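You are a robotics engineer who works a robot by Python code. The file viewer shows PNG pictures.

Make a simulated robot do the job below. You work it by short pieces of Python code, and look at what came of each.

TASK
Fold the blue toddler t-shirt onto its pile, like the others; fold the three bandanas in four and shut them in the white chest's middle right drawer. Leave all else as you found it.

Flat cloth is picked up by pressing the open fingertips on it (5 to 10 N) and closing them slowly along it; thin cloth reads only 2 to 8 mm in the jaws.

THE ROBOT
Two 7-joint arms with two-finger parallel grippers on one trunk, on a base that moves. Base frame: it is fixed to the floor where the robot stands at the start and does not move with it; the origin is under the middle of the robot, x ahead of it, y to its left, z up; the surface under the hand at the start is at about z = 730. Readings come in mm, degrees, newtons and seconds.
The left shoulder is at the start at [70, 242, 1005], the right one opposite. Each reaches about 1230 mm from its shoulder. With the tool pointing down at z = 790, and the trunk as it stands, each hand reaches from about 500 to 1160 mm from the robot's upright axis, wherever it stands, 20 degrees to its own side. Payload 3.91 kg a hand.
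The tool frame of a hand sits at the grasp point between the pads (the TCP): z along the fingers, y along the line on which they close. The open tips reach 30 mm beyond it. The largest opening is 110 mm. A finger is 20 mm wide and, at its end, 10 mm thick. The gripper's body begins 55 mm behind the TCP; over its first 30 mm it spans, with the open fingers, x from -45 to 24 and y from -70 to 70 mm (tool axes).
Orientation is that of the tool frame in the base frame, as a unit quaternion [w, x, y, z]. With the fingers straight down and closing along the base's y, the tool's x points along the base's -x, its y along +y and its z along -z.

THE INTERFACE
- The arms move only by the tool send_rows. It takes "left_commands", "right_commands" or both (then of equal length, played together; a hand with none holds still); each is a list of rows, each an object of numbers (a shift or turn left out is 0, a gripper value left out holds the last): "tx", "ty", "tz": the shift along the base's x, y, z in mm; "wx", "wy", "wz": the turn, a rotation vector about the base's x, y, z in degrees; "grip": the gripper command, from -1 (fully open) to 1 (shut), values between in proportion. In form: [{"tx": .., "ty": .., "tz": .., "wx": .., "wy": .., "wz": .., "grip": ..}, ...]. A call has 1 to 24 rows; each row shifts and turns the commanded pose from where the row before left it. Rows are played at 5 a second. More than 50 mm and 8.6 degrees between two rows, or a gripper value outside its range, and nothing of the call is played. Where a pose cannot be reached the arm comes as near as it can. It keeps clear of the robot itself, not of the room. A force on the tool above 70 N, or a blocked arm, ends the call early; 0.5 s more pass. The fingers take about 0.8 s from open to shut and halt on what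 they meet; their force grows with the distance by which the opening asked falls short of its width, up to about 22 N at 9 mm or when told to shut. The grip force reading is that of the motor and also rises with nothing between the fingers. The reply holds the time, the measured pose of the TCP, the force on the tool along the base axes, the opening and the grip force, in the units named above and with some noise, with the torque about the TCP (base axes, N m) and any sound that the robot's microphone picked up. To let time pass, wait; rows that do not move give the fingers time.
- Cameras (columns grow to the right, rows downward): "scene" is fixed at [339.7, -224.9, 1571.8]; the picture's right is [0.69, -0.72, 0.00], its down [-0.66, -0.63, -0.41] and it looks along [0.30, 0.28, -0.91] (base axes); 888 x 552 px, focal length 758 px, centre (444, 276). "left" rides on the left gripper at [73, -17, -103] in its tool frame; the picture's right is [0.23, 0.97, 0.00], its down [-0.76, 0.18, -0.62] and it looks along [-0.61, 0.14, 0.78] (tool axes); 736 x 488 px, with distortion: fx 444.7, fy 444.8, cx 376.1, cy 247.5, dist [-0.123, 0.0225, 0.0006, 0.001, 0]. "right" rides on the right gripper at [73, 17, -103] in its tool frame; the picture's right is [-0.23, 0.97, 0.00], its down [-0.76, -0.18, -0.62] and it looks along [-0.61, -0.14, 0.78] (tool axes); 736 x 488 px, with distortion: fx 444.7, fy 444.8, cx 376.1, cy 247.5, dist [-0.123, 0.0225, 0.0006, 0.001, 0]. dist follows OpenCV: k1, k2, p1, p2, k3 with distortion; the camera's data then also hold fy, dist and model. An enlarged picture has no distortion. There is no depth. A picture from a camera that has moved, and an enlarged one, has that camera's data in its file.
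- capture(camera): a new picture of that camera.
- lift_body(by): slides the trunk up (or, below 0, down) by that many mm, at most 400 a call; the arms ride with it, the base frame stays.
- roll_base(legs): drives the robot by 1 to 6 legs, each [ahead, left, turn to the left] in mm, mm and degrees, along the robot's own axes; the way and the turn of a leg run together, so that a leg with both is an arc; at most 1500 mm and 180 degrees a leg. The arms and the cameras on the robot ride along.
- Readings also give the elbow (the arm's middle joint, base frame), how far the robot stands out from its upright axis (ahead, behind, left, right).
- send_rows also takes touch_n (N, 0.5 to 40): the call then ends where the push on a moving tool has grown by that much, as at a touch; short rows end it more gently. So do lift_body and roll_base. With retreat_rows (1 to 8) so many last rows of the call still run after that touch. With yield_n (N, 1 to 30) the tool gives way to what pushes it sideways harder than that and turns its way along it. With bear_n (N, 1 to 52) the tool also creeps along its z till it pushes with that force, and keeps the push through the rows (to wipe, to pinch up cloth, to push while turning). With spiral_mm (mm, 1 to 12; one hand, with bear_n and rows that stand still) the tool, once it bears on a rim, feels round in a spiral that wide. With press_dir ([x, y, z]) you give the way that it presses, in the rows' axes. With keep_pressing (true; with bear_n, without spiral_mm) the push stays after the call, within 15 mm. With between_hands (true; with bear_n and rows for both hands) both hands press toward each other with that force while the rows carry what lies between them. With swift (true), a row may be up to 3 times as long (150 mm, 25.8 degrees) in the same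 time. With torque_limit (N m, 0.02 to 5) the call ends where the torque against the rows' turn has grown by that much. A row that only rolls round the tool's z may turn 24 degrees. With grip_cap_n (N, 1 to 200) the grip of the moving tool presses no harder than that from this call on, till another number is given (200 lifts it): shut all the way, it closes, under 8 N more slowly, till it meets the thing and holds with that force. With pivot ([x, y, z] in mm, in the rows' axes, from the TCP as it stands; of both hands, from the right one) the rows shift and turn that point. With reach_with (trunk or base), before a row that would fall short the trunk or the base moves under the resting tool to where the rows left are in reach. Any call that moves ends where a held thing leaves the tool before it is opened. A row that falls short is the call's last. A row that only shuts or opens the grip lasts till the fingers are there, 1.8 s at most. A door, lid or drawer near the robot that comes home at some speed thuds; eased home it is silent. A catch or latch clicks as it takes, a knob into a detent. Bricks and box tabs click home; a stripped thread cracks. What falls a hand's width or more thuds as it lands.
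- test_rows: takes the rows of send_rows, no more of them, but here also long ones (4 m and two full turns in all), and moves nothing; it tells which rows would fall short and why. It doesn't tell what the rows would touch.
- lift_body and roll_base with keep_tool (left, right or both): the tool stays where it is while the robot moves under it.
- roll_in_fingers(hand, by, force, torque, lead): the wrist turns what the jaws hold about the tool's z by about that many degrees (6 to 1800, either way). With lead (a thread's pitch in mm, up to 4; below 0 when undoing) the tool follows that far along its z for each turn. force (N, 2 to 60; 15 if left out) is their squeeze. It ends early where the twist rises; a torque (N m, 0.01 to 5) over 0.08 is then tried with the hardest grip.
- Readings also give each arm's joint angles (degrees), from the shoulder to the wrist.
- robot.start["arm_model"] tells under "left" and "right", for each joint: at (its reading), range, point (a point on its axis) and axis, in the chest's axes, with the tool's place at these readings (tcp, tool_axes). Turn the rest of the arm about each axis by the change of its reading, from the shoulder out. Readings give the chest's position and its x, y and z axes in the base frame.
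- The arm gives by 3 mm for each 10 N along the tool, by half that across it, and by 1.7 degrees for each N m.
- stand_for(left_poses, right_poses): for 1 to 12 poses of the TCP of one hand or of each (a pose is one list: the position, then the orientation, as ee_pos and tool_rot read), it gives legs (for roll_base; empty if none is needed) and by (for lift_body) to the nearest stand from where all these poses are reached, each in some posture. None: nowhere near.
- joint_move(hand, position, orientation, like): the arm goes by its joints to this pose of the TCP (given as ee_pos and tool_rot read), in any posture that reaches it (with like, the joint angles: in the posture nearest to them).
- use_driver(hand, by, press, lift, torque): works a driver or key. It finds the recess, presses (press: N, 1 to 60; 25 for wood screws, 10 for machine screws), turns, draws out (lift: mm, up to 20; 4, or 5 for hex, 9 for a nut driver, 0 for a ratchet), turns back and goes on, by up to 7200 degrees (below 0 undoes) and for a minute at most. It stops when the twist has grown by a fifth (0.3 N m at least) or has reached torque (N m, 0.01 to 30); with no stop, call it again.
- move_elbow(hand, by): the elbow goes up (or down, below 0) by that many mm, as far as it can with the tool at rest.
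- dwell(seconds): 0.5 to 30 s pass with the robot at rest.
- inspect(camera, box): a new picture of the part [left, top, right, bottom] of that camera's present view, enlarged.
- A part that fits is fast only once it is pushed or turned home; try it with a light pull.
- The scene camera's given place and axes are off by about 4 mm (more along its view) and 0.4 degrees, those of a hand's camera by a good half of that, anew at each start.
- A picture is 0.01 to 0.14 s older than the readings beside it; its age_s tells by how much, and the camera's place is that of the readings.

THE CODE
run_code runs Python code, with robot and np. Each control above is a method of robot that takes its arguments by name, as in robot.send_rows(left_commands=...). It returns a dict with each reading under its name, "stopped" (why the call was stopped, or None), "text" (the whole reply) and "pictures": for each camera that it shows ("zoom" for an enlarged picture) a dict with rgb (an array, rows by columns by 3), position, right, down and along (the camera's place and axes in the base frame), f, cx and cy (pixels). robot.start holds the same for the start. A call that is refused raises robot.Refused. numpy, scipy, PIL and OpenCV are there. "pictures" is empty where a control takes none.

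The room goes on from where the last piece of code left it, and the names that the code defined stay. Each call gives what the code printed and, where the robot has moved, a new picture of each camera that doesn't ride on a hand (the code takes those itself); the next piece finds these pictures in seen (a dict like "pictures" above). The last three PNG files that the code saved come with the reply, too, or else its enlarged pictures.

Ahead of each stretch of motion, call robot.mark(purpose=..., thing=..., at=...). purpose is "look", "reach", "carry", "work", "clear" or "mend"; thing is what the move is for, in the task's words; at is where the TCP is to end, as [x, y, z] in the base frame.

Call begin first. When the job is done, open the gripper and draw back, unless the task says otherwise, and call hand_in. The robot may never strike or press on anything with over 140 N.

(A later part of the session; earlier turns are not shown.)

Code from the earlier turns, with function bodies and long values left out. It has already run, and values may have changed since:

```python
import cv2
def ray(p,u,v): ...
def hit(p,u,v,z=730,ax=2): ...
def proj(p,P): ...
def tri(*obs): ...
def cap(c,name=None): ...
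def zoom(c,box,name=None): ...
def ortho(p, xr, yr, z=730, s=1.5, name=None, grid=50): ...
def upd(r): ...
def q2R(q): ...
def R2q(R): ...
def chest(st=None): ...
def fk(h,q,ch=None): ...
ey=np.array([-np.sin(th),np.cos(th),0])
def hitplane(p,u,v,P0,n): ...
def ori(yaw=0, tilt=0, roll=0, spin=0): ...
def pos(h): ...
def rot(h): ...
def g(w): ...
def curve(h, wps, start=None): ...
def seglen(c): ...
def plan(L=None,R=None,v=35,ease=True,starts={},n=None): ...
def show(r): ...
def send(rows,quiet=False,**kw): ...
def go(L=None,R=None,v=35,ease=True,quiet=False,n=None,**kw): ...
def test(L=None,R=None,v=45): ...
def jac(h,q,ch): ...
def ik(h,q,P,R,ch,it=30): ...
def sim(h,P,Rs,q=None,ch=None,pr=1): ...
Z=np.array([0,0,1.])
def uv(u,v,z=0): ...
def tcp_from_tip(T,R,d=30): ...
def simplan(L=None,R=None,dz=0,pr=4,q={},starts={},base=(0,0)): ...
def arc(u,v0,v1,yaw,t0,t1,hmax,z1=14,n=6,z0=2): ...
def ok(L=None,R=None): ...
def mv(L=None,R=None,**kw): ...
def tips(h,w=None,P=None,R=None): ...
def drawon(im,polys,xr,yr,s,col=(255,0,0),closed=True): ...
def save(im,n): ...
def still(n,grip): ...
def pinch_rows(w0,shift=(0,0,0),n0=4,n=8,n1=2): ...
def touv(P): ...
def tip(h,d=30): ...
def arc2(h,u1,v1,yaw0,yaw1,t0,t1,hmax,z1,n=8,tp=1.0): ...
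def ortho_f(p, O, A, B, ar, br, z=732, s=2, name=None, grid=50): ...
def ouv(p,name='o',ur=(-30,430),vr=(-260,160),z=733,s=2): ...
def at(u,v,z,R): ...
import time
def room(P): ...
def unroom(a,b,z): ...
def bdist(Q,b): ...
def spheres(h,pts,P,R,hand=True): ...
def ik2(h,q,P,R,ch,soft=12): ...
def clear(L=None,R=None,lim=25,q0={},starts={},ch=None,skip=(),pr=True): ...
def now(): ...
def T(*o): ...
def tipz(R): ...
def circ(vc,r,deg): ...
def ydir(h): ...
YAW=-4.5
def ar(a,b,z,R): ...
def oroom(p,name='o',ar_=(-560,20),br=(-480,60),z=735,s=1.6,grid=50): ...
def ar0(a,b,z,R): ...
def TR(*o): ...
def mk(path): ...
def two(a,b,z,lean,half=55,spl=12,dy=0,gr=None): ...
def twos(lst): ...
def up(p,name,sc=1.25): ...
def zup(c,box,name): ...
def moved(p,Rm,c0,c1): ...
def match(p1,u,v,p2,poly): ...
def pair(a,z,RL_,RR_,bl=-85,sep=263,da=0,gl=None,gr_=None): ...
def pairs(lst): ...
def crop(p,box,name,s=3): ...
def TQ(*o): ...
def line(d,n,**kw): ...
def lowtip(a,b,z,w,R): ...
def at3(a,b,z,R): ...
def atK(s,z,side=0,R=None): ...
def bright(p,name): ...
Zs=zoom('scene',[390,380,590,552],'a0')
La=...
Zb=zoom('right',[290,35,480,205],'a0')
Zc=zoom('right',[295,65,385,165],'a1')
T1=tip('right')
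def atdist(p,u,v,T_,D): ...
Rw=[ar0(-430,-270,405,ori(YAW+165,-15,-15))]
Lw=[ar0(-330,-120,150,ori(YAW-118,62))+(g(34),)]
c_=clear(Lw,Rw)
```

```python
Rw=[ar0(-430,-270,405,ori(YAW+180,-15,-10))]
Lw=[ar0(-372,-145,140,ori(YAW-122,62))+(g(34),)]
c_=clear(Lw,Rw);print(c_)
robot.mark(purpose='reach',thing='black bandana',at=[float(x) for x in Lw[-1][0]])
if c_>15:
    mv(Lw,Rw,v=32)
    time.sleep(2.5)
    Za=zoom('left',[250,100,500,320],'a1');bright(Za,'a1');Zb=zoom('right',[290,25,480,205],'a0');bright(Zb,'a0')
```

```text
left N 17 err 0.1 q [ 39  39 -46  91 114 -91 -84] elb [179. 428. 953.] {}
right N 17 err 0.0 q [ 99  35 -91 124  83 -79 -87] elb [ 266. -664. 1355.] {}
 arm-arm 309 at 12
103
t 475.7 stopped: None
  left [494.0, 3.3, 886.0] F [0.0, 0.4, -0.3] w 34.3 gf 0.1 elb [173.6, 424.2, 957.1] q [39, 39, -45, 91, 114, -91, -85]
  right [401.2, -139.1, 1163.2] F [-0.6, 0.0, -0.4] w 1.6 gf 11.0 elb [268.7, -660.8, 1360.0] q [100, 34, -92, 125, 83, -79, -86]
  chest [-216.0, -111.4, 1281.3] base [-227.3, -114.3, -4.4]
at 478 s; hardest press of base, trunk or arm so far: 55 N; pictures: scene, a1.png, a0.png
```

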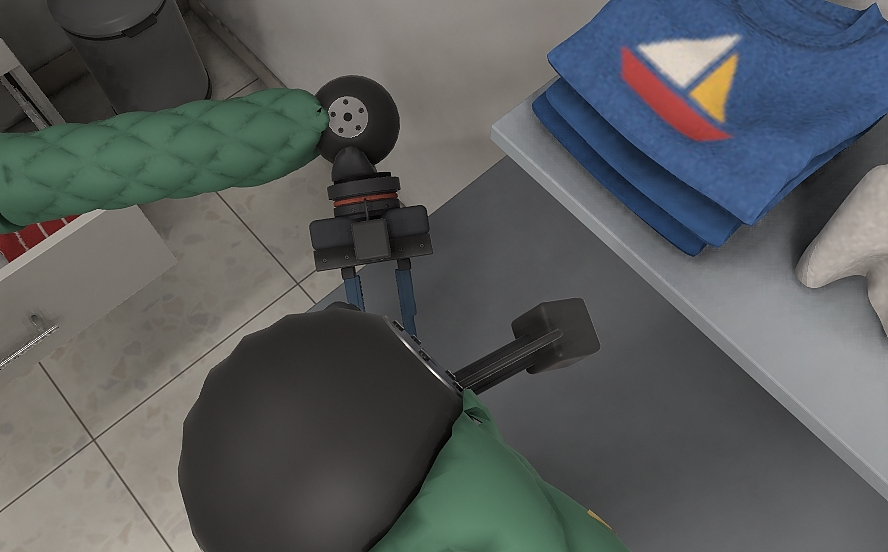

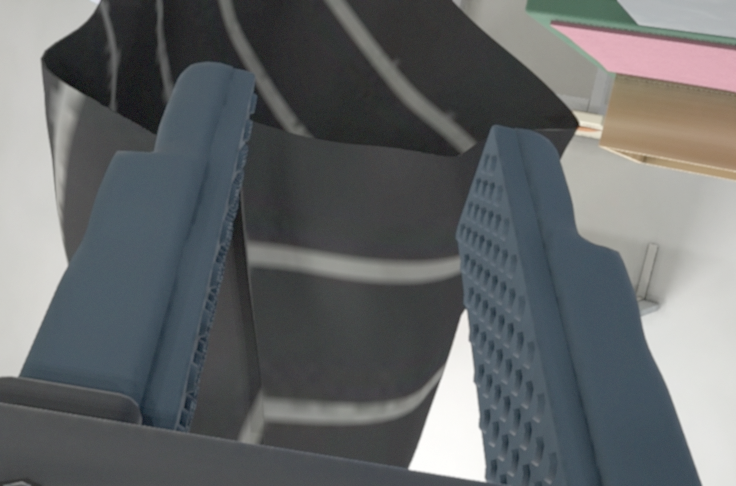

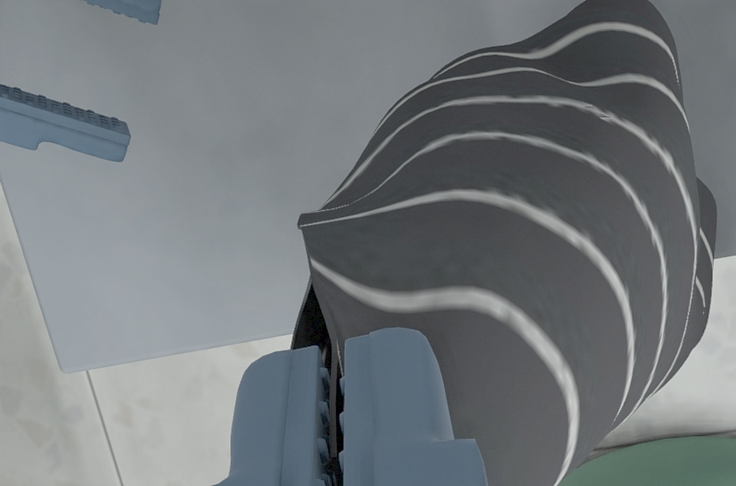

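```python
T1=tip('right');print(room(T1).round(),room(tip('left')).round())
for u,v in((248,253),(263,408)):
    for q in((302,214),(299,226),(322,208)):
        X,e=tri((Za,u,v),(Zb,*q));print((u,v),q,room(X).round(),np.round(e,1),np.linalg.norm(X-T1).round())
Zc=zoom('left',[290,110,390,320],'a0');bright(Zc,'a0');Zd=zoom('right',[330,70,410,150],'a1');bright(Zd,'a1')
```

```text
[[-431. -267. 1135.]] [[-372. -146.  872.]]
(248, 253) (302, 214) [[-425. -198.  896.]] [0.3 0.3] 249.0
(248, 253) (299, 226) [[-427. -197.  896.]] [2.2 2.2] 249.0
(248, 253) (322, 208) [[-426. -204.  896.]] [1.9 1.9] 247.0
(263, 408) (302, 214) [[-421. -210.  934.]] [1.2 1.2] 209.0
(263, 408) (299, 226) [[-423. -209.  935.]] [2.9 2.9] 209.0
(263, 408) (322, 208) [[-422. -215.  935.]] [0.7 0.7] 206.0
at 478 s; hardest press of base, trunk or arm so far: 55 N; pictures: a0.png, a1.png
```

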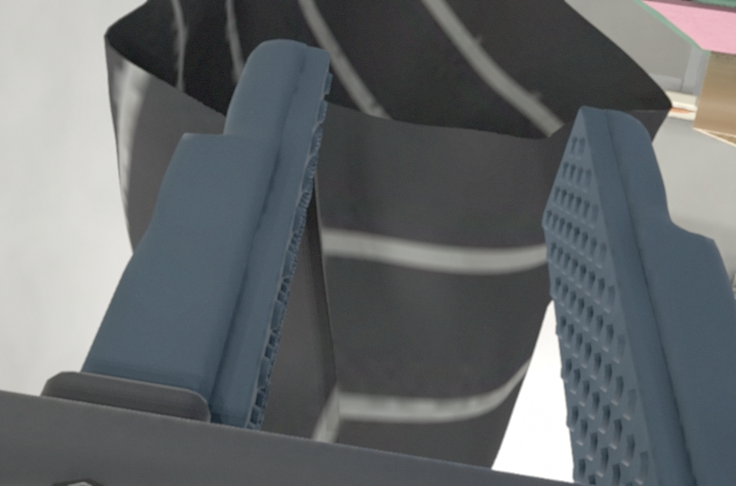

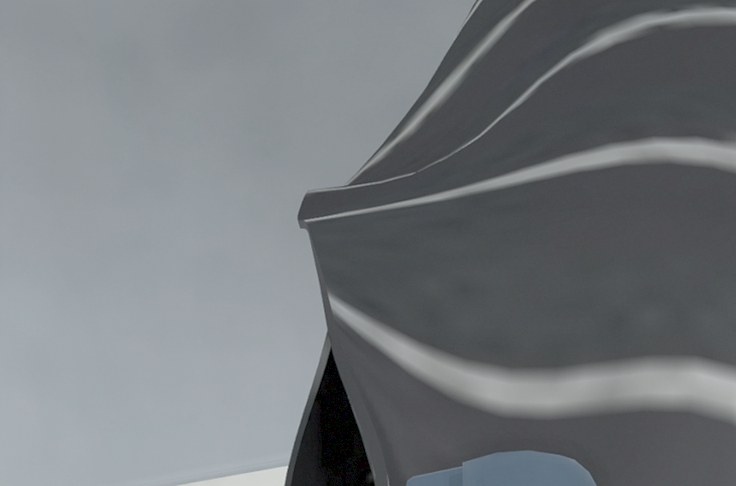

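```python
Rw=[ar0(-415,-150,402,ori(YAW+178,-14,-14)),ar0(-405,-215,368,ori(YAW+170,-12,-22)),ar0(-400,-330,285,ori(YAW+155,-8,-36)),ar0(-400,-470,135,ori(YAW+135,-3,-48)),ar0(-400,-545,32,ori(YAW+120,0,-55))]
Lw=[ar0(-370,10,165,ori(YAW-108,52))+(g(34),),ar0(-385,20,175,ori(YAW-98,42)),ar0(-395,10,175,ori(YAW-92,34)),ar0(-400,-50,160,ori(YAW-90,26)),ar0(-400,-110,140,ori(YAW-90,18))]
c_=clear(Lw,Rw,skip=('table',));print(c_)
robot.mark(purpose='work',thing='black bandana',at=[float(x) for x in Rw[-1][0]])
if c_>15:
    mv(Lw,Rw,v=36)
    time.sleep(1)
    La=cap('left','a0');bright(La,'a0');Zs=zoom('scene',[330,320,700,552],'a1');bright(Zs,'a1')
```

```text
left N 22 err 0.0 q [ 43  49 -54 115  73 -85 -36] elb [ 165.  492. 1017.] {}
right N 22 err 0.1 q [ 39  66 -79 119  -1 -29 -22] elb [ -44. -846. 1090.] {}
 arm-arm 290 at 6
114
t 483.3 stopped: None
  left [453.3, 23.4, 898.7] F [0.1, -0.2, -0.1] w 34.3 gf 0.1 elb [163.9, 491.7, 1017.8] q [43, 48, -54, 115, 72, -85, -35]
  right [394.7, -426.9, 778.4] F [0.4, -0.7, -0.3] w 1.6 gf 11.2 elb [-46.6, -849.3, 1082.7] q [38, 66, -78, 119, 0, -29, -23]
  chest [-218.4, -112.7, 1280.4] base [-227.3, -114.3, -4.4]
at 483 s; hardest press of base, trunk or arm so far: 55 N; pictures: scene, a0.png, a1.png
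```

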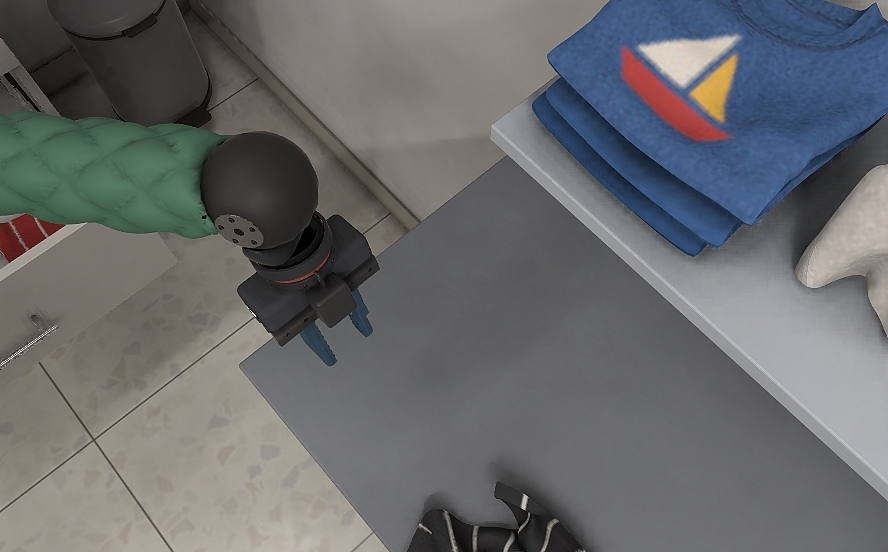

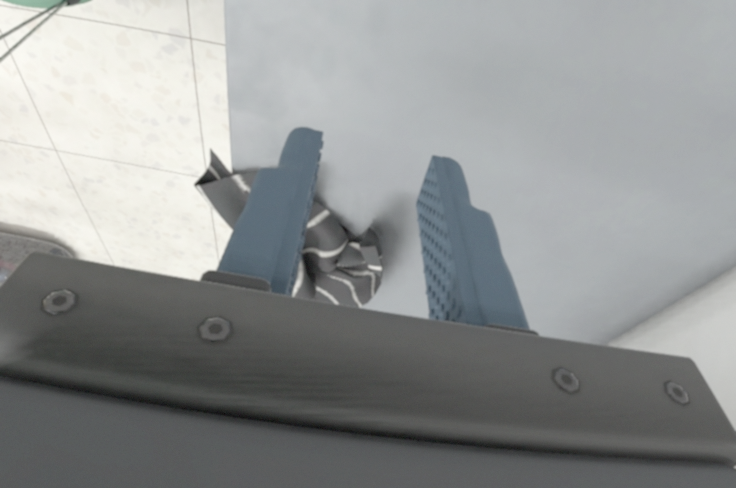

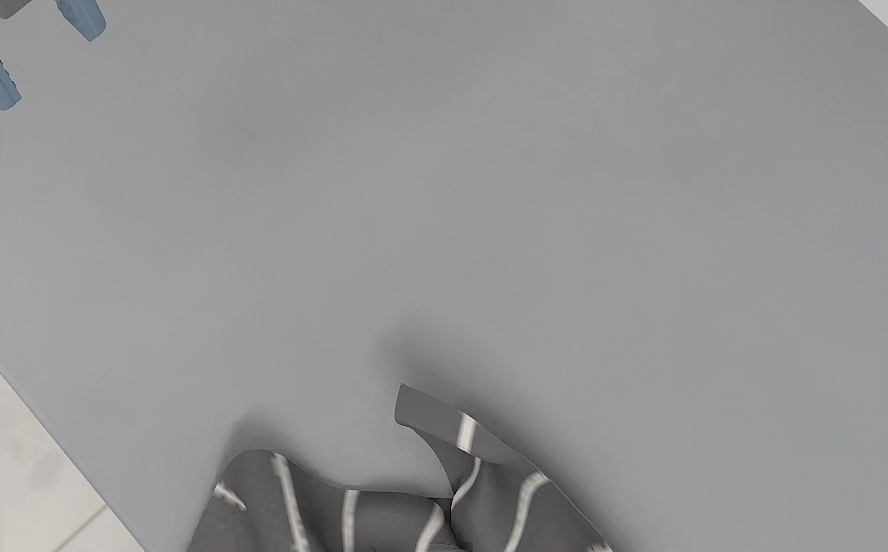

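```python
Za=zoom('left',[180,135,410,320],'a0');bright(Za,'a0');Ra2=cap('right','a1');bright(Ra2,'a1');Zs=zoom('scene',[400,460,600,552],'a2');bright(Zs,'a2')
```

```text
at 483 s; hardest press of base, trunk or arm so far: 55 N; pictures: a0.png, a1.png, a2.png
```

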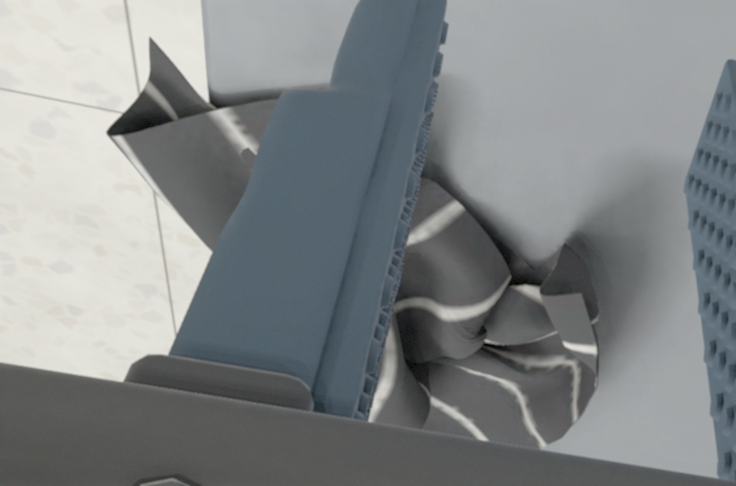

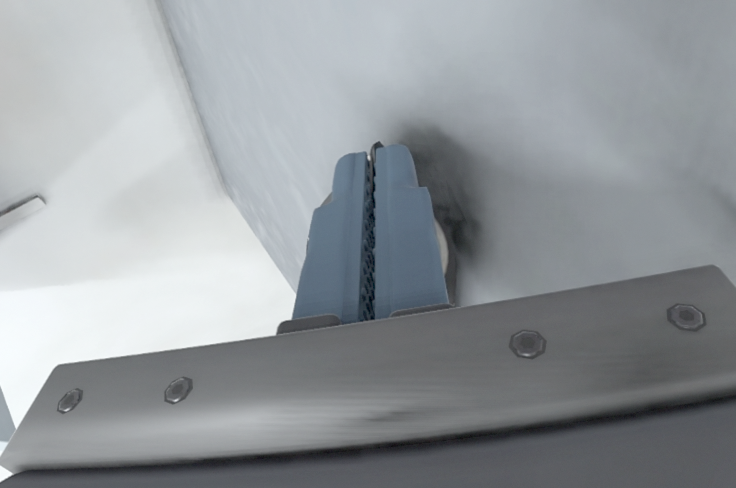

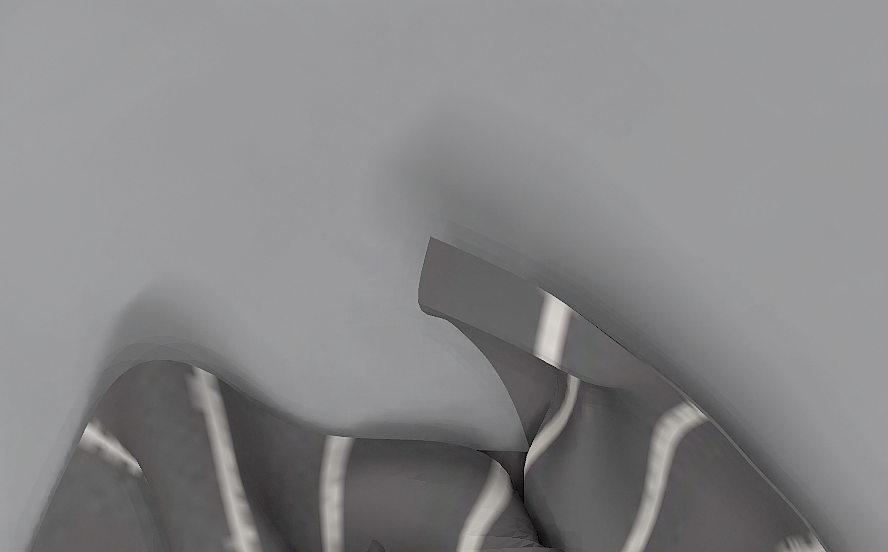

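```python
Zc=zoom('left',[335,215,400,290],'a0');bright(Zc,'a0')
print('tip',TR((Zs,431,237),(Za,581,293)),'bend',TR((Zs,420,310),(Za,543,294)))
print('stripe',TR((Zs,556,298),(Za,597,349)),TR((Zs,548,362),(Za,564,344)))
print('foot',room(hit(Za,566,243,731)),room(hit(Zs,527,448,731)),'other corner',room(hit(Za,151,38,720)))
```

```text
tip (array([-366.6, -304. ,   33.6]), [0.0, 0.0]) bend (array([-378.6, -314. ,   29.8]), [0.8, 0.8])
stripe (array([-354.4, -333.5,   35.3]), [0.3, 0.3]) (array([-364.9, -342.4,   30.1]), [0.4, 0.4])
foot [[-370.5 -321.9  731. ]] [[-378.3 -352.5  731. ]] other corner [[-513.4 -274.   720. ]]
at 483 s; hardest press of base, trunk or arm so far: 55 N; pictures: a0.png
```

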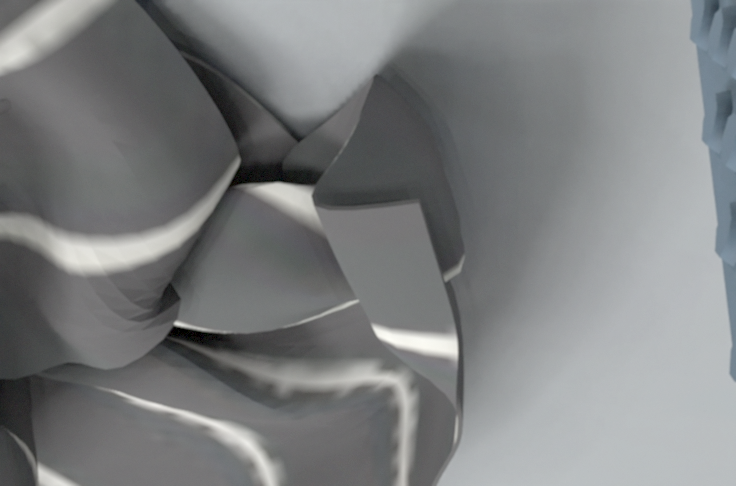

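```python
RLg=ori(YAW-70,12,0)
fin=ar0(-371,-317,17,RLg)+(g(34),)
im=(255*(Zs['rgb']/255.)**.55).astype(np.uint8)
for q in tips('left',34,fin[0],fin[1]):
    pts=np.array([proj(Zs,x) for x in q]).reshape(-1,2).astype(np.int32); cv2.polylines(im,[pts],True,(0,255,0),1)
save(im,'a0')
Lw=[ar0(-378,-280,75,ori(YAW-76,14,0))+(g(34),),fin]
print(clear(Lw,None,skip=('table',)))
```

```text
left N 9 err 0.0 q [ 43  26 -64 101  51 -86  -7] elb [227. 303. 922.] {}
 arm-arm 194 at 9
95
at 483 s; hardest press of base, trunk or arm so far: 55 N; pictures: a0.png
```

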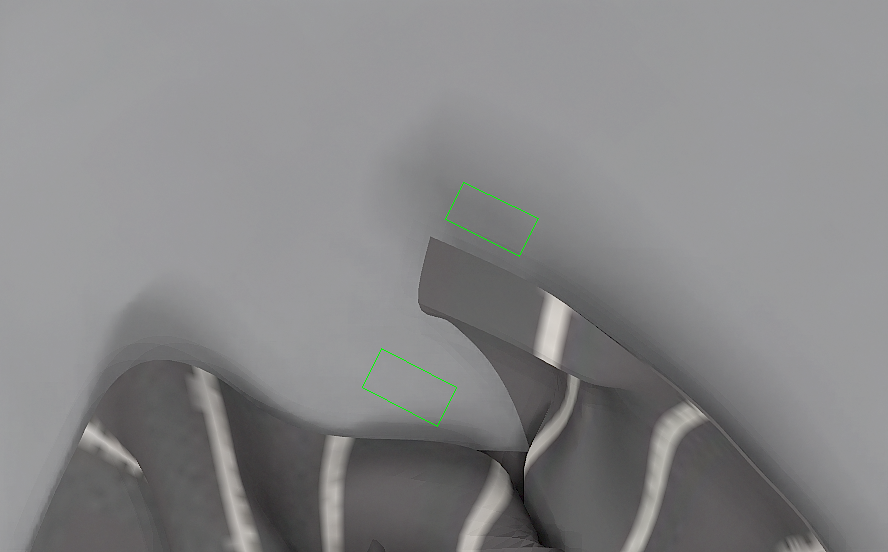

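```python
RLg=ori(YAW-70,12,-18)
fin=ar0(-373,-318,17,RLg)+(g(36),)
Lw=[ar0(-372,-285,75,ori(YAW-76,14,-12))+(g(36),),ar0(-368,-314,42,RLg)+(g(36),),fin]
robot.mark(purpose='reach',thing='black bandana',at=[float(x) for x in fin[0]])
if clear(Lw,None,skip=('table',))>15:
    mv(Lw,None,v=28)
    Za=zoom('left',[270,80,500,300],'a0');bright(Za,'a0')
```

```text
left N 9 err 0.0 q [ 43  24 -61  93  69 -89 -12] elb [235. 290. 925.] {}
 arm-arm 207 at 9
t 486.1 stopped: None
  left [469.4, -177.0, 774.6] F [-0.1, -0.1, -0.8] w 36.5 gf 0.0 elb [229.1, 295.9, 925.1] q [43, 25, -61, 94, 68, -89, -12]
  right [394.8, -427.1, 778.4] F [-0.3, -0.1, 0.9] w 1.6 gf 10.5 elb [-46.6, -849.3, 1082.7] q [38, 66, -78, 119, 0, -29, -24]
  chest [-216.3, -115.7, 1281.7] base [-227.3, -114.3, -4.4]
at 486 s; hardest press of base, trunk or arm so far: 55 N; pictures: scene, a0.png
```

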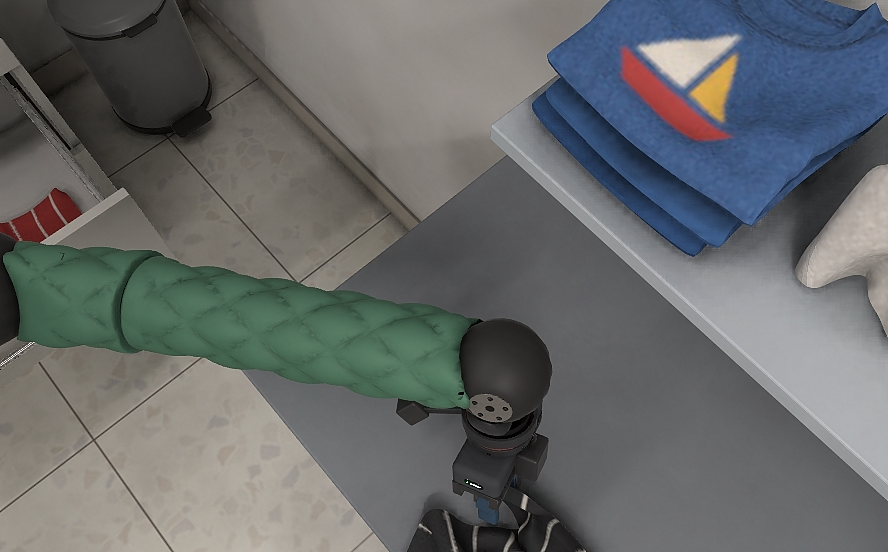

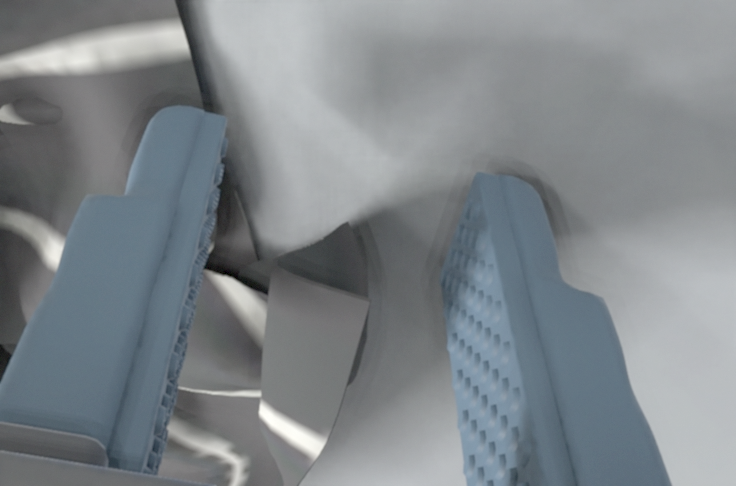

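```python
X=unroom(-366.6,-304,763.6);print(np.round(proj(Za,X)),(rot('left').T@(X-pos('left'))).round(1))
RL=rot('left');u_=-RL[:,0].copy();u_[2]=0;u_/=np.linalg.norm(u_)
tot=u_*4+Z*7
robot.mark(purpose='reach',thing='black bandana',at=[float(x) for x in pos('left')+tot])
rows=[dict(tx=float(u_[0]*4),ty=float(u_[1]*4),grip=g(28))]+[dict(tz=z,grip=g(w)) for w,z in((20,.1),(14,2),(8,3),(3,2),(0,.1))]+[dict(tz=.05,grip=1.0)]*3
send({'left_commands':rows},grip_cap_n=10)
Za=zoom('left',[270,80,500,300],'a0');bright(Za,'a0')
```

```text
[[368. 290.]] [2.4 4.7 9.8]
t 489.3 stopped: None
  left [470.8, -181.0, 781.9] F [-0.2, 0.4, -0.6] w 1.6 gf 11.0 elb [235.0, 295.2, 928.9] q [44, 24, -61, 94, 69, -89, -11]
  right [394.8, -426.9, 778.5] F [0.6, -0.5, -0.6] w 1.6 gf 10.9 elb [-46.6, -849.3, 1082.7] q [38, 66, -78, 120, 0, -29, -24]
  chest [-216.5, -114.9, 1279.6] base [-227.3, -114.3, -4.4]
at 489 s; hardest press of base, trunk or arm so far: 55 N; pictures: scene, a0.png
```

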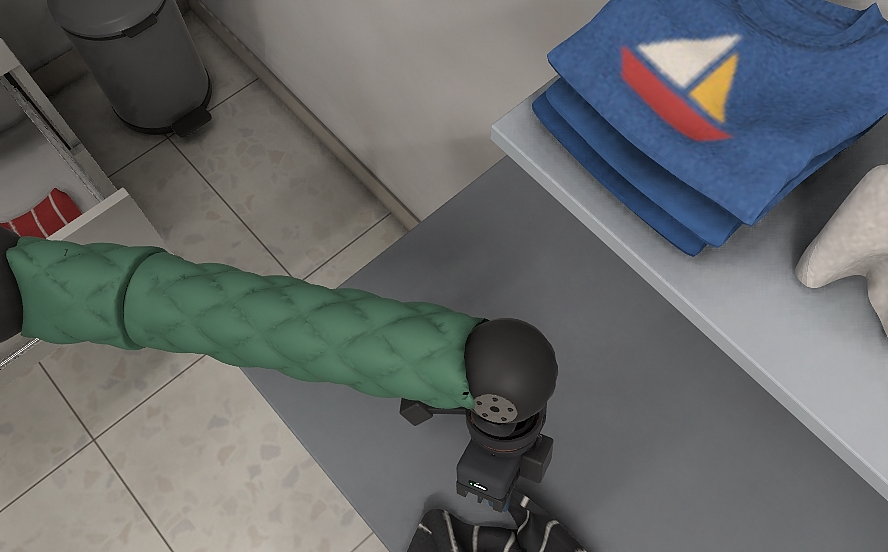

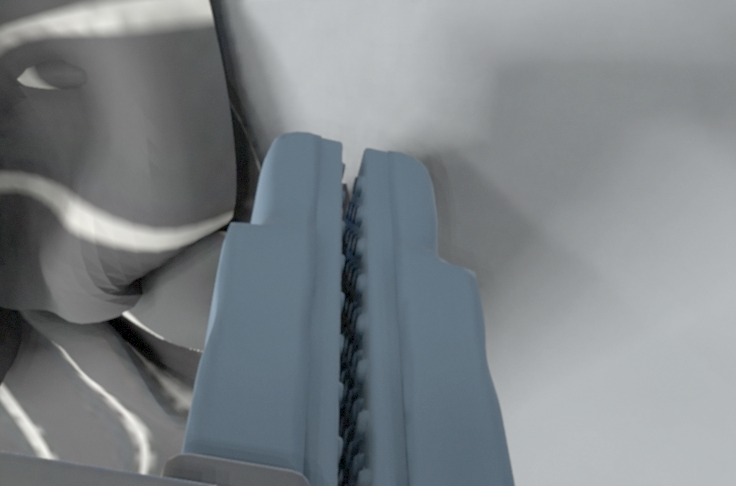

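```python
RL0=ori(YAW-90,10,12);RR0=ori(YAW+140,-15,-48)
Lw=[ar0(-375,-285,110,ori(YAW-78,12,-8)),ar0(-390,-170,280,ori(YAW-88,10,5)),ar0(-385,0,335,RL0)]
Rw=[ar0(-395,-535,115,ori(YAW+127,-5,-53)),ar0(-395,-435,280,ori(YAW+136,-12,-50)),ar0(-385,-268,335,RR0)]
c_=clear(Lw,Rw,skip=('table',));print(c_)
robot.mark(purpose='work',thing='black bandana',at=[float(x) for x in Lw[-1][0]])
if c_>15:
    mv(Lw,Rw,v=32)
    time.sleep(1)
    La=cap('left','a0');bright(La,'a0');Ra2=cap('right','a1');bright(Ra2,'a1')
```

```text
left N 15 err 0.0 q [ 54  59 -46 122  77 -94 -38] elb [ 151.  557. 1126.] {}
right N 15 err 0.0 q [ 72  39 -80 131  35 -73 -39] elb [ 226. -704. 1153.] {}
 arm-arm 207 at 0
60
t 493.0 stopped: None
  left [468.8, 134.8, 1092.7] F [0.8, -2.8, -0.6] w 1.6 gf 11.0 elb [150.6, 558.7, 1122.6] q [54, 59, -46, 123, 77, -94, -37]
  right [436.8, -146.1, 1088.7] F [0.5, 1.8, 0.1] w 1.6 gf 10.8 elb [223.0, -707.9, 1158.1] q [73, 39, -80, 132, 35, -73, -39]
  chest [-216.2, -108.9, 1280.0] base [-227.3, -114.3, -4.4]
at 495 s; hardest press of base, trunk or arm so far: 55 N; pictures: scene, a0.png, a1.png
```

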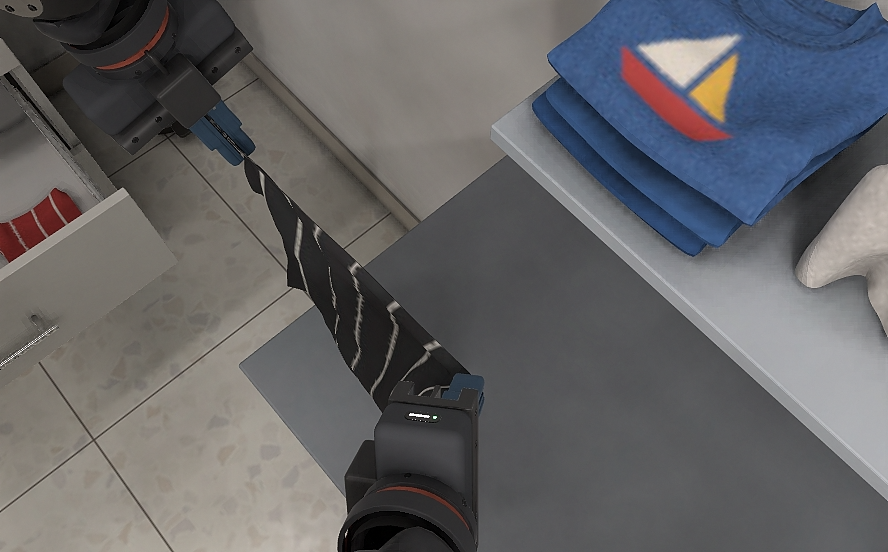

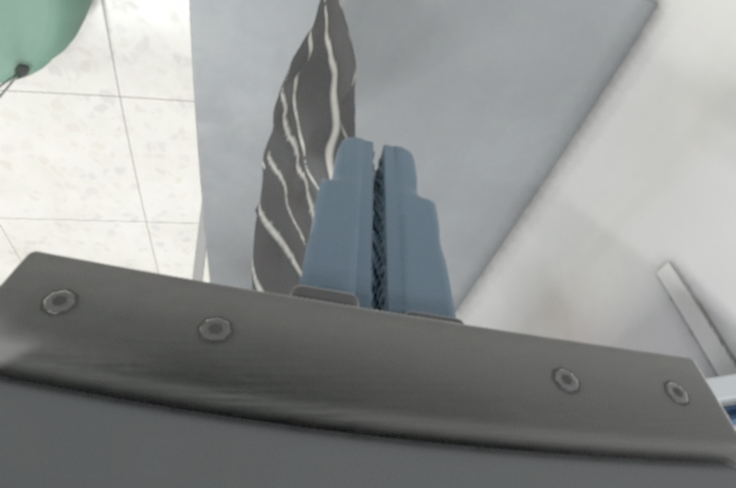

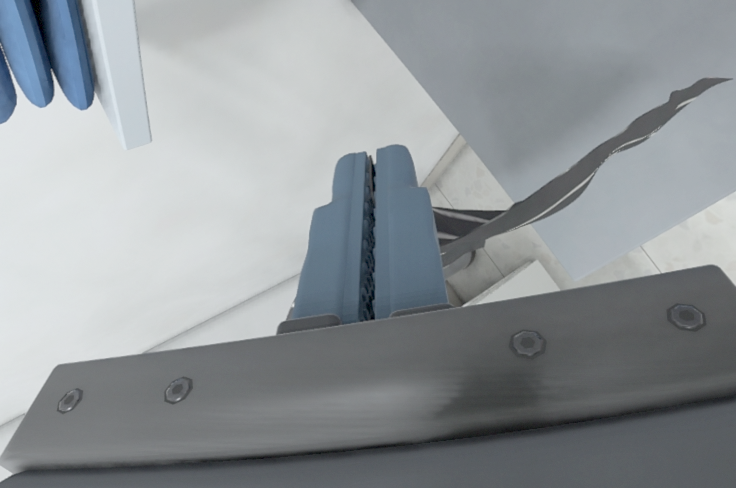

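```python
S=robot.capture(camera='scene')['pictures']['scene'];Zs=zoom('scene',[215,135,500,430],'a0');bright(Zs,'a0')
print(TR((S,289,286),(Ra2,508,211)));print(room(tip('left')).round(),room(tip('right')).round())
for b in(-250,-270,-290): print(room(hitplane(Ra2,731,79,unroom(0,b,0),ey)).round())
```

```text
(array([-378.3,   54.5,  -43.7]), [6.5, 6.5])
[[-387.    1. 1064.]] [[-383. -265. 1069.]]
[[-418. -250.  690.]]
[[-421. -270.  762.]]
[[-423. -290.  834.]]
at 495 s; hardest press of base, trunk or arm so far: 55 N; pictures: a0.png
```

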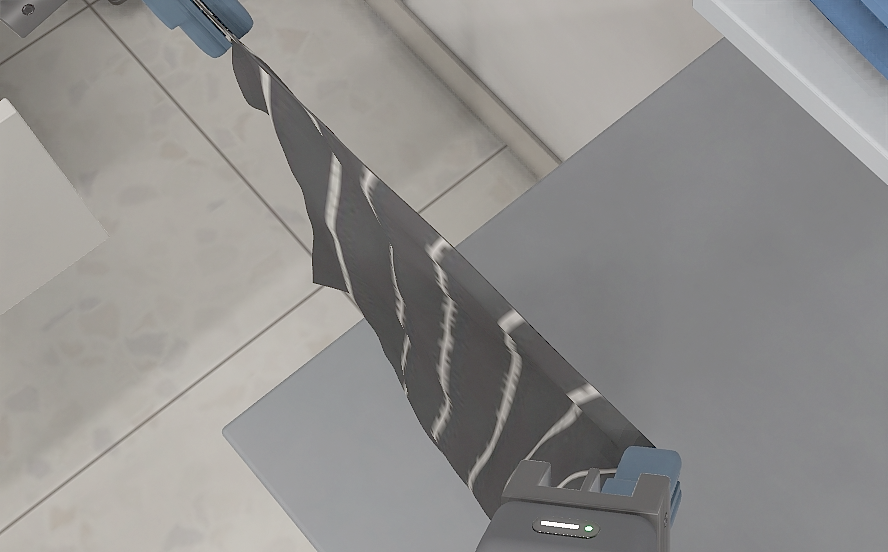

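```python
def P2(a,z,bl=0,sep=263,da=0,RL_=None,RR_=None): return dict(a=a,z=z,RL_=RL0 if RL_ is None else RL_,RR_=RR0 if RR_ is None else RR_,bl=bl,sep=sep,da=da)
Lw,Rw=pairs([P2(-325,312,2),P2(-312,275,2),P2(-372,205,2),P2(-442,132,2)])
c_=clear(Lw,Rw);print(c_)
robot.mark(purpose='work',thing='black bandana',at=[float(x) for x in Lw[-1][0]])
if c_>15:
    mv(Lw,Rw,v=22)
    La=cap('left','a0');bright(La,'a0');Ra2=cap('right','a1');bright(Ra2,'a1')
    S=robot.capture(camera='scene')['pictures']['scene'];Sb=dict(S);Sb['rgb']=(255*(S['rgb']/255.)**.6).astype(np.uint8);oroom(Sb,'a2',(-520,-230),(-340,70),z=733,s=2.2,grid=20)
```

```text
left N 10 err 0.0 q [ 37  63 -53 125  62 -77 -37] elb [  79.  582. 1072.] {}
right N 10 err 0.0 q [ 55  39 -89 129  10 -67 -34] elb [ 167. -695. 1033.] {}
 arm-arm 210 at 3
71
t 498.9 stopped: None
  left [416.5, 138.8, 892.9] F [-0.1, -1.1, 0.2] w 1.6 gf 11.1 elb [79.5, 578.2, 1076.2] q [37, 63, -53, 125, 61, -77, -37]
  right [378.8, -141.4, 878.0] F [-0.3, 1.4, -0.3] w 1.6 gf 11.7 elb [163.7, -700.5, 1026.9] q [55, 39, -89, 128, 9, -67, -34]
  chest [-217.7, -108.4, 1279.9] base [-227.3, -114.3, -4.4]
at 499 s; hardest press of base, trunk or arm so far: 55 N; pictures: scene, a0.png, a1.png, a2.png
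```

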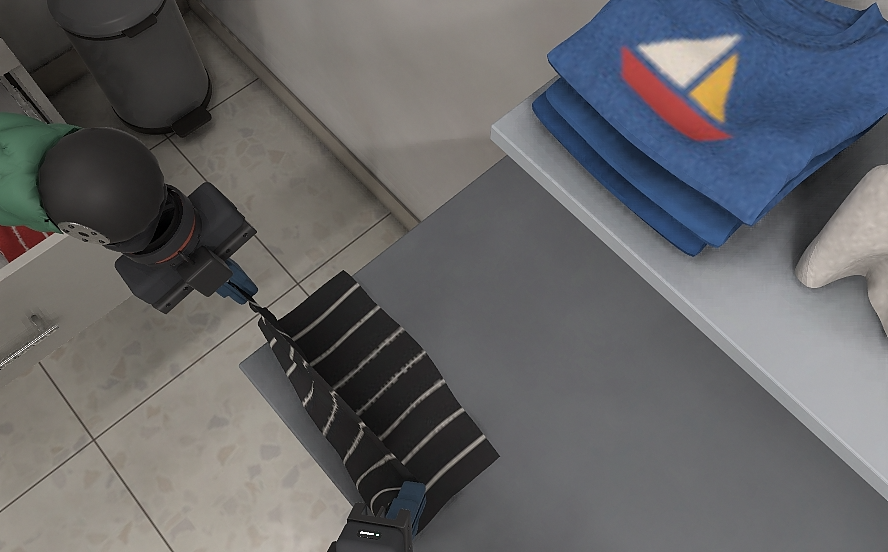

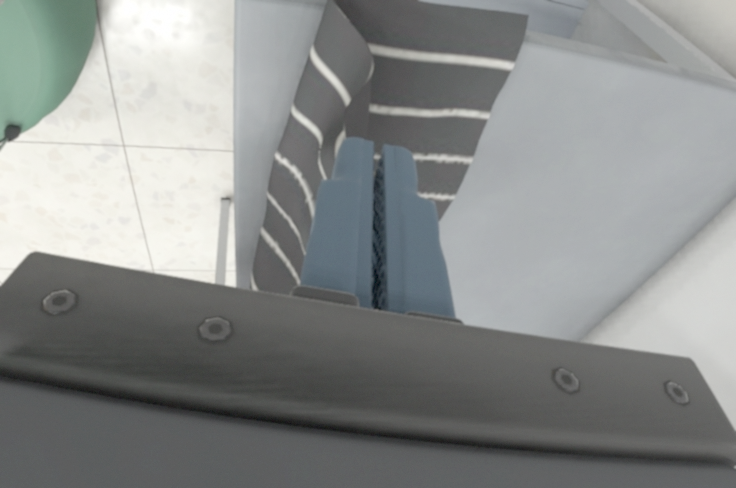

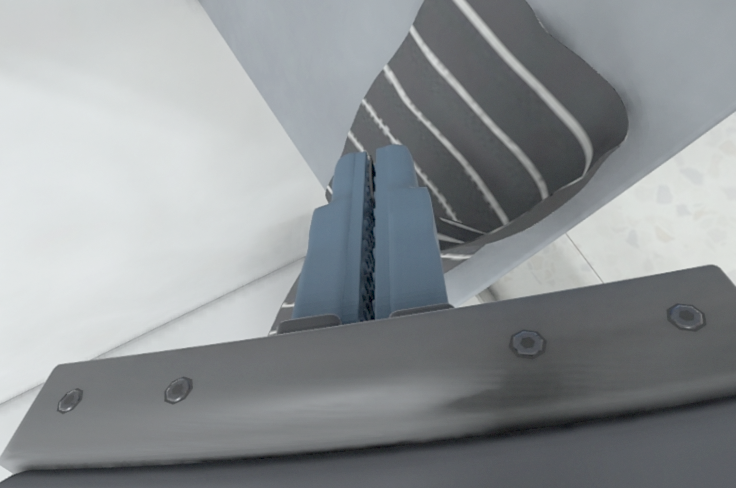

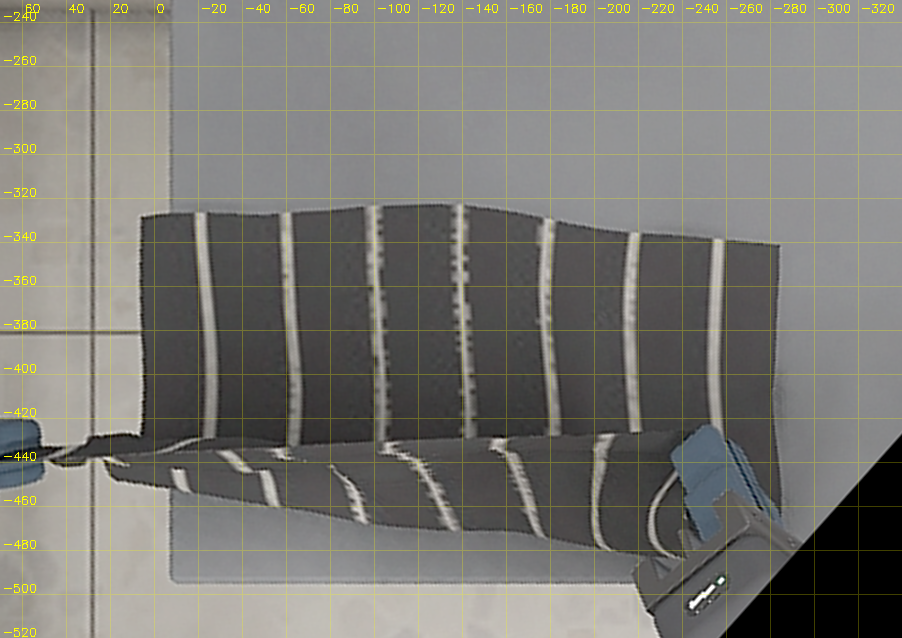

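```python
RL1=ori(YAW-90,10,0);RR1=ori(YAW+137,-8,-52)
Lw,Rw=pairs([P2(-410,115,3,262,-4,ori(YAW-90,10,8)),P2(-368,72,4,262,-8,ori(YAW-90,10,4),RR1),P2(-342,22,5,262,-11,RL1,RR1)])
c_=clear(Lw,Rw,skip=('table',));print(c_)
robot.mark(purpose='work',thing='black bandana',at=[float(x) for x in Lw[-1][0]])
def sview(name='a2',ar_=(-520,-260),br=(-340,70),z=736,s=2.2,gam=.6):
    S=robot.capture(camera='scene')['pictures']['scene'];Sb=dict(S);Sb['rgb']=(255*(S['rgb']/255.)**gam).astype(np.uint8);oroom(Sb,name,ar_,br,z=z,s=s,grid=20);return S
if c_>15:
    mv(Lw,Rw,v=20)
    La=cap('left','a0');bright(La,'a0');Ra2=cap('right','a1');bright(Ra2,'a1');S=sview()
```

```text
left N 6 err 0.2 q [ 41  50 -57 100  67 -81 -49] elb [ 148.  505. 1012.] {}
right N 6 err 0.2 q [ 51  38 -89 111   7 -45 -34] elb [ 154. -678.  998.] {}
 arm-arm 211 at 1
171
t 501.3 stopped: None
  left [518.2, 135.7, 781.9] F [-0.7, -0.7, -0.2] w 1.6 gf 11.1 elb [143.0, 503.4, 1015.6] q [41, 50, -57, 101, 67, -81, -50]
  right [466.0, -141.2, 769.6] F [0.1, 0.6, 0.0] w 1.6 gf 10.7 elb [154.2, -680.4, 993.4] q [51, 37, -88, 111, 7, -46, -34]
  chest [-216.3, -110.5, 1280.0] base [-227.3, -114.3, -4.4]
at 501 s; hardest press of base, trunk or arm so far: 55 N; pictures: scene, a0.png, a1.png, a2.png
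```

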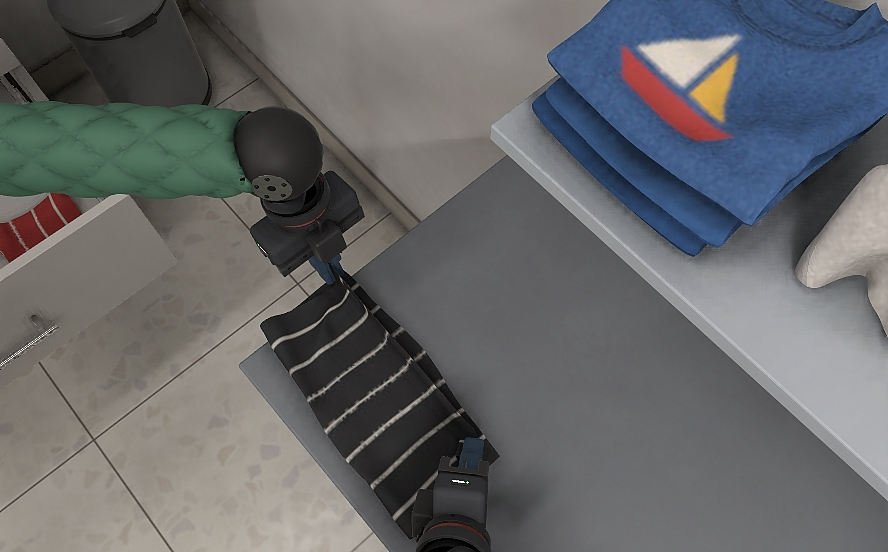

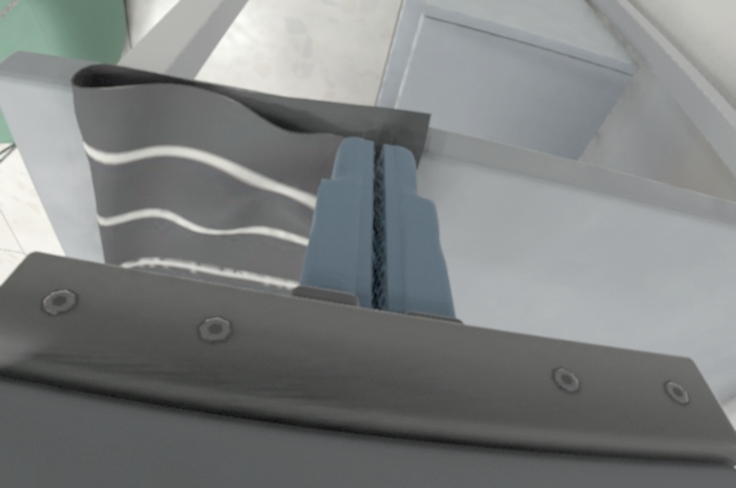

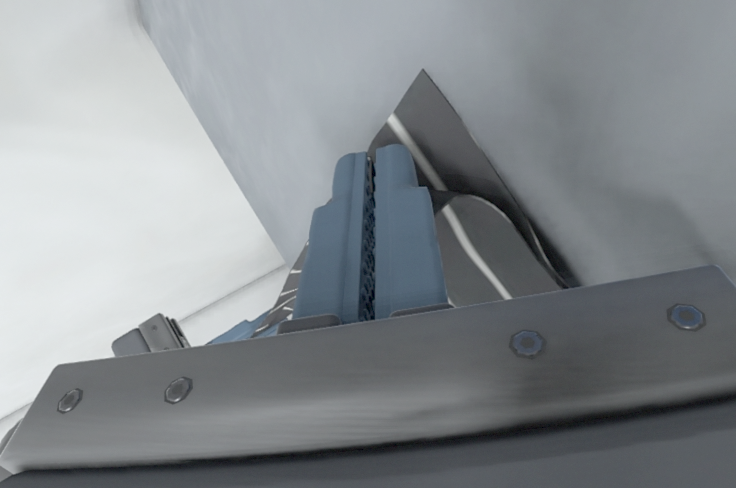

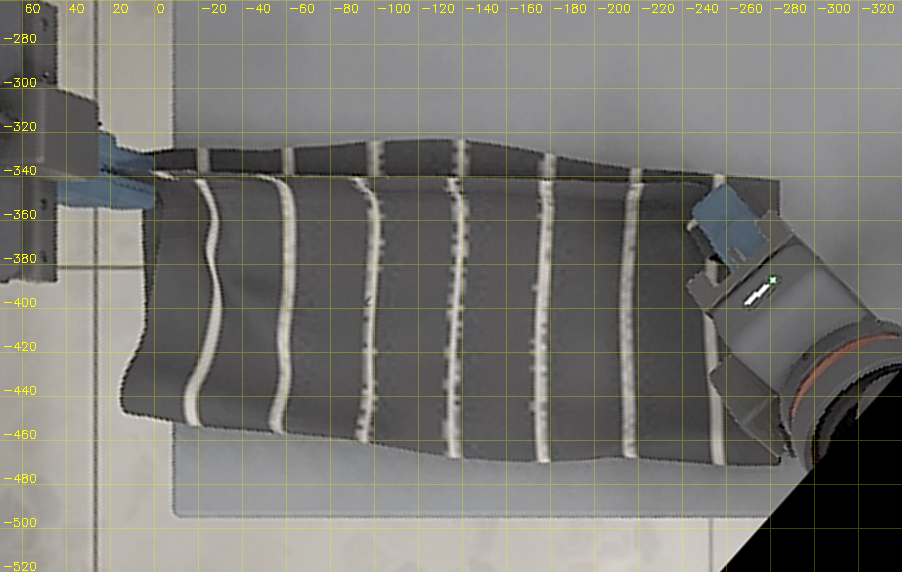

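```python
RLe=ori(YAW,0,-72)
Lw=[ar0(-339,5,16,RL1)+(g(20),),ar0(-324,36,18,RL1)+(g(22),),ar0(-350,65,35,ori(YAW-55,8,-28))+(g(40),),ar0(-394,48,8,RLe)+(g(50),)]
Rw=[ar0(-351,-259,18,RR1)+(g(18),),ar0(-331,-292,22,RR1)+(g(22),),ar0(-360,-400,110,ori(YAW+85,5,-25))+(g(45),),(unroom(-330,-690,900),ori(YAW,20),g(70))]
c_=clear(Lw,Rw,skip=('table',));print(c_)
robot.mark(purpose='clear',thing='black bandana',at=[float(x) for x in Lw[1][0]])
if c_>15:
    go(Lw[:1],Rw[:1],n=4,quiet=True)
    go(Lw[1:2],Rw[1:2],v=13,quiet=True)
    robot.mark(purpose='reach',thing='black bandana',at=[float(x) for x in Lw[-1][0]])
    mv(Lw[2:],Rw[2:],v=38)
    La=cap('left','a0');bright(La,'a0');Rp=cap('right','a1');S=sview()
```

```text
left N 26 err 0.1 q [ 16  51 -33  85 128 -71  -8] elb [ 20. 525. 946.] {}
right N 26 err 0.1 q [ 43  64 -55 112  56 -75  45] elb [  -8. -840. 1102.] {}
 arm-arm 222 at 0
94
t 510.4 stopped: None
  left [475.8, 205.7, 746.4] F [-0.9, 0.0, 0.1] w 49.1 gf 0.1 elb [20.8, 522.0, 942.0] q [17, 51, -33, 84, 128, -72, -9]
  right [477.6, -561.8, 898.3] F [-0.2, 1.1, -0.7] w 69.8 gf 0.0 elb [-4.6, -839.8, 1098.5] q [44, 63, -55, 112, 55, -75, 45]
  chest [-218.2, -111.4, 1278.8] base [-227.3, -114.3, -4.4]
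at 510 s; hardest press of base, trunk or arm so far: 55 N; pictures: scene, a0.png, a1.png, a2.png
```

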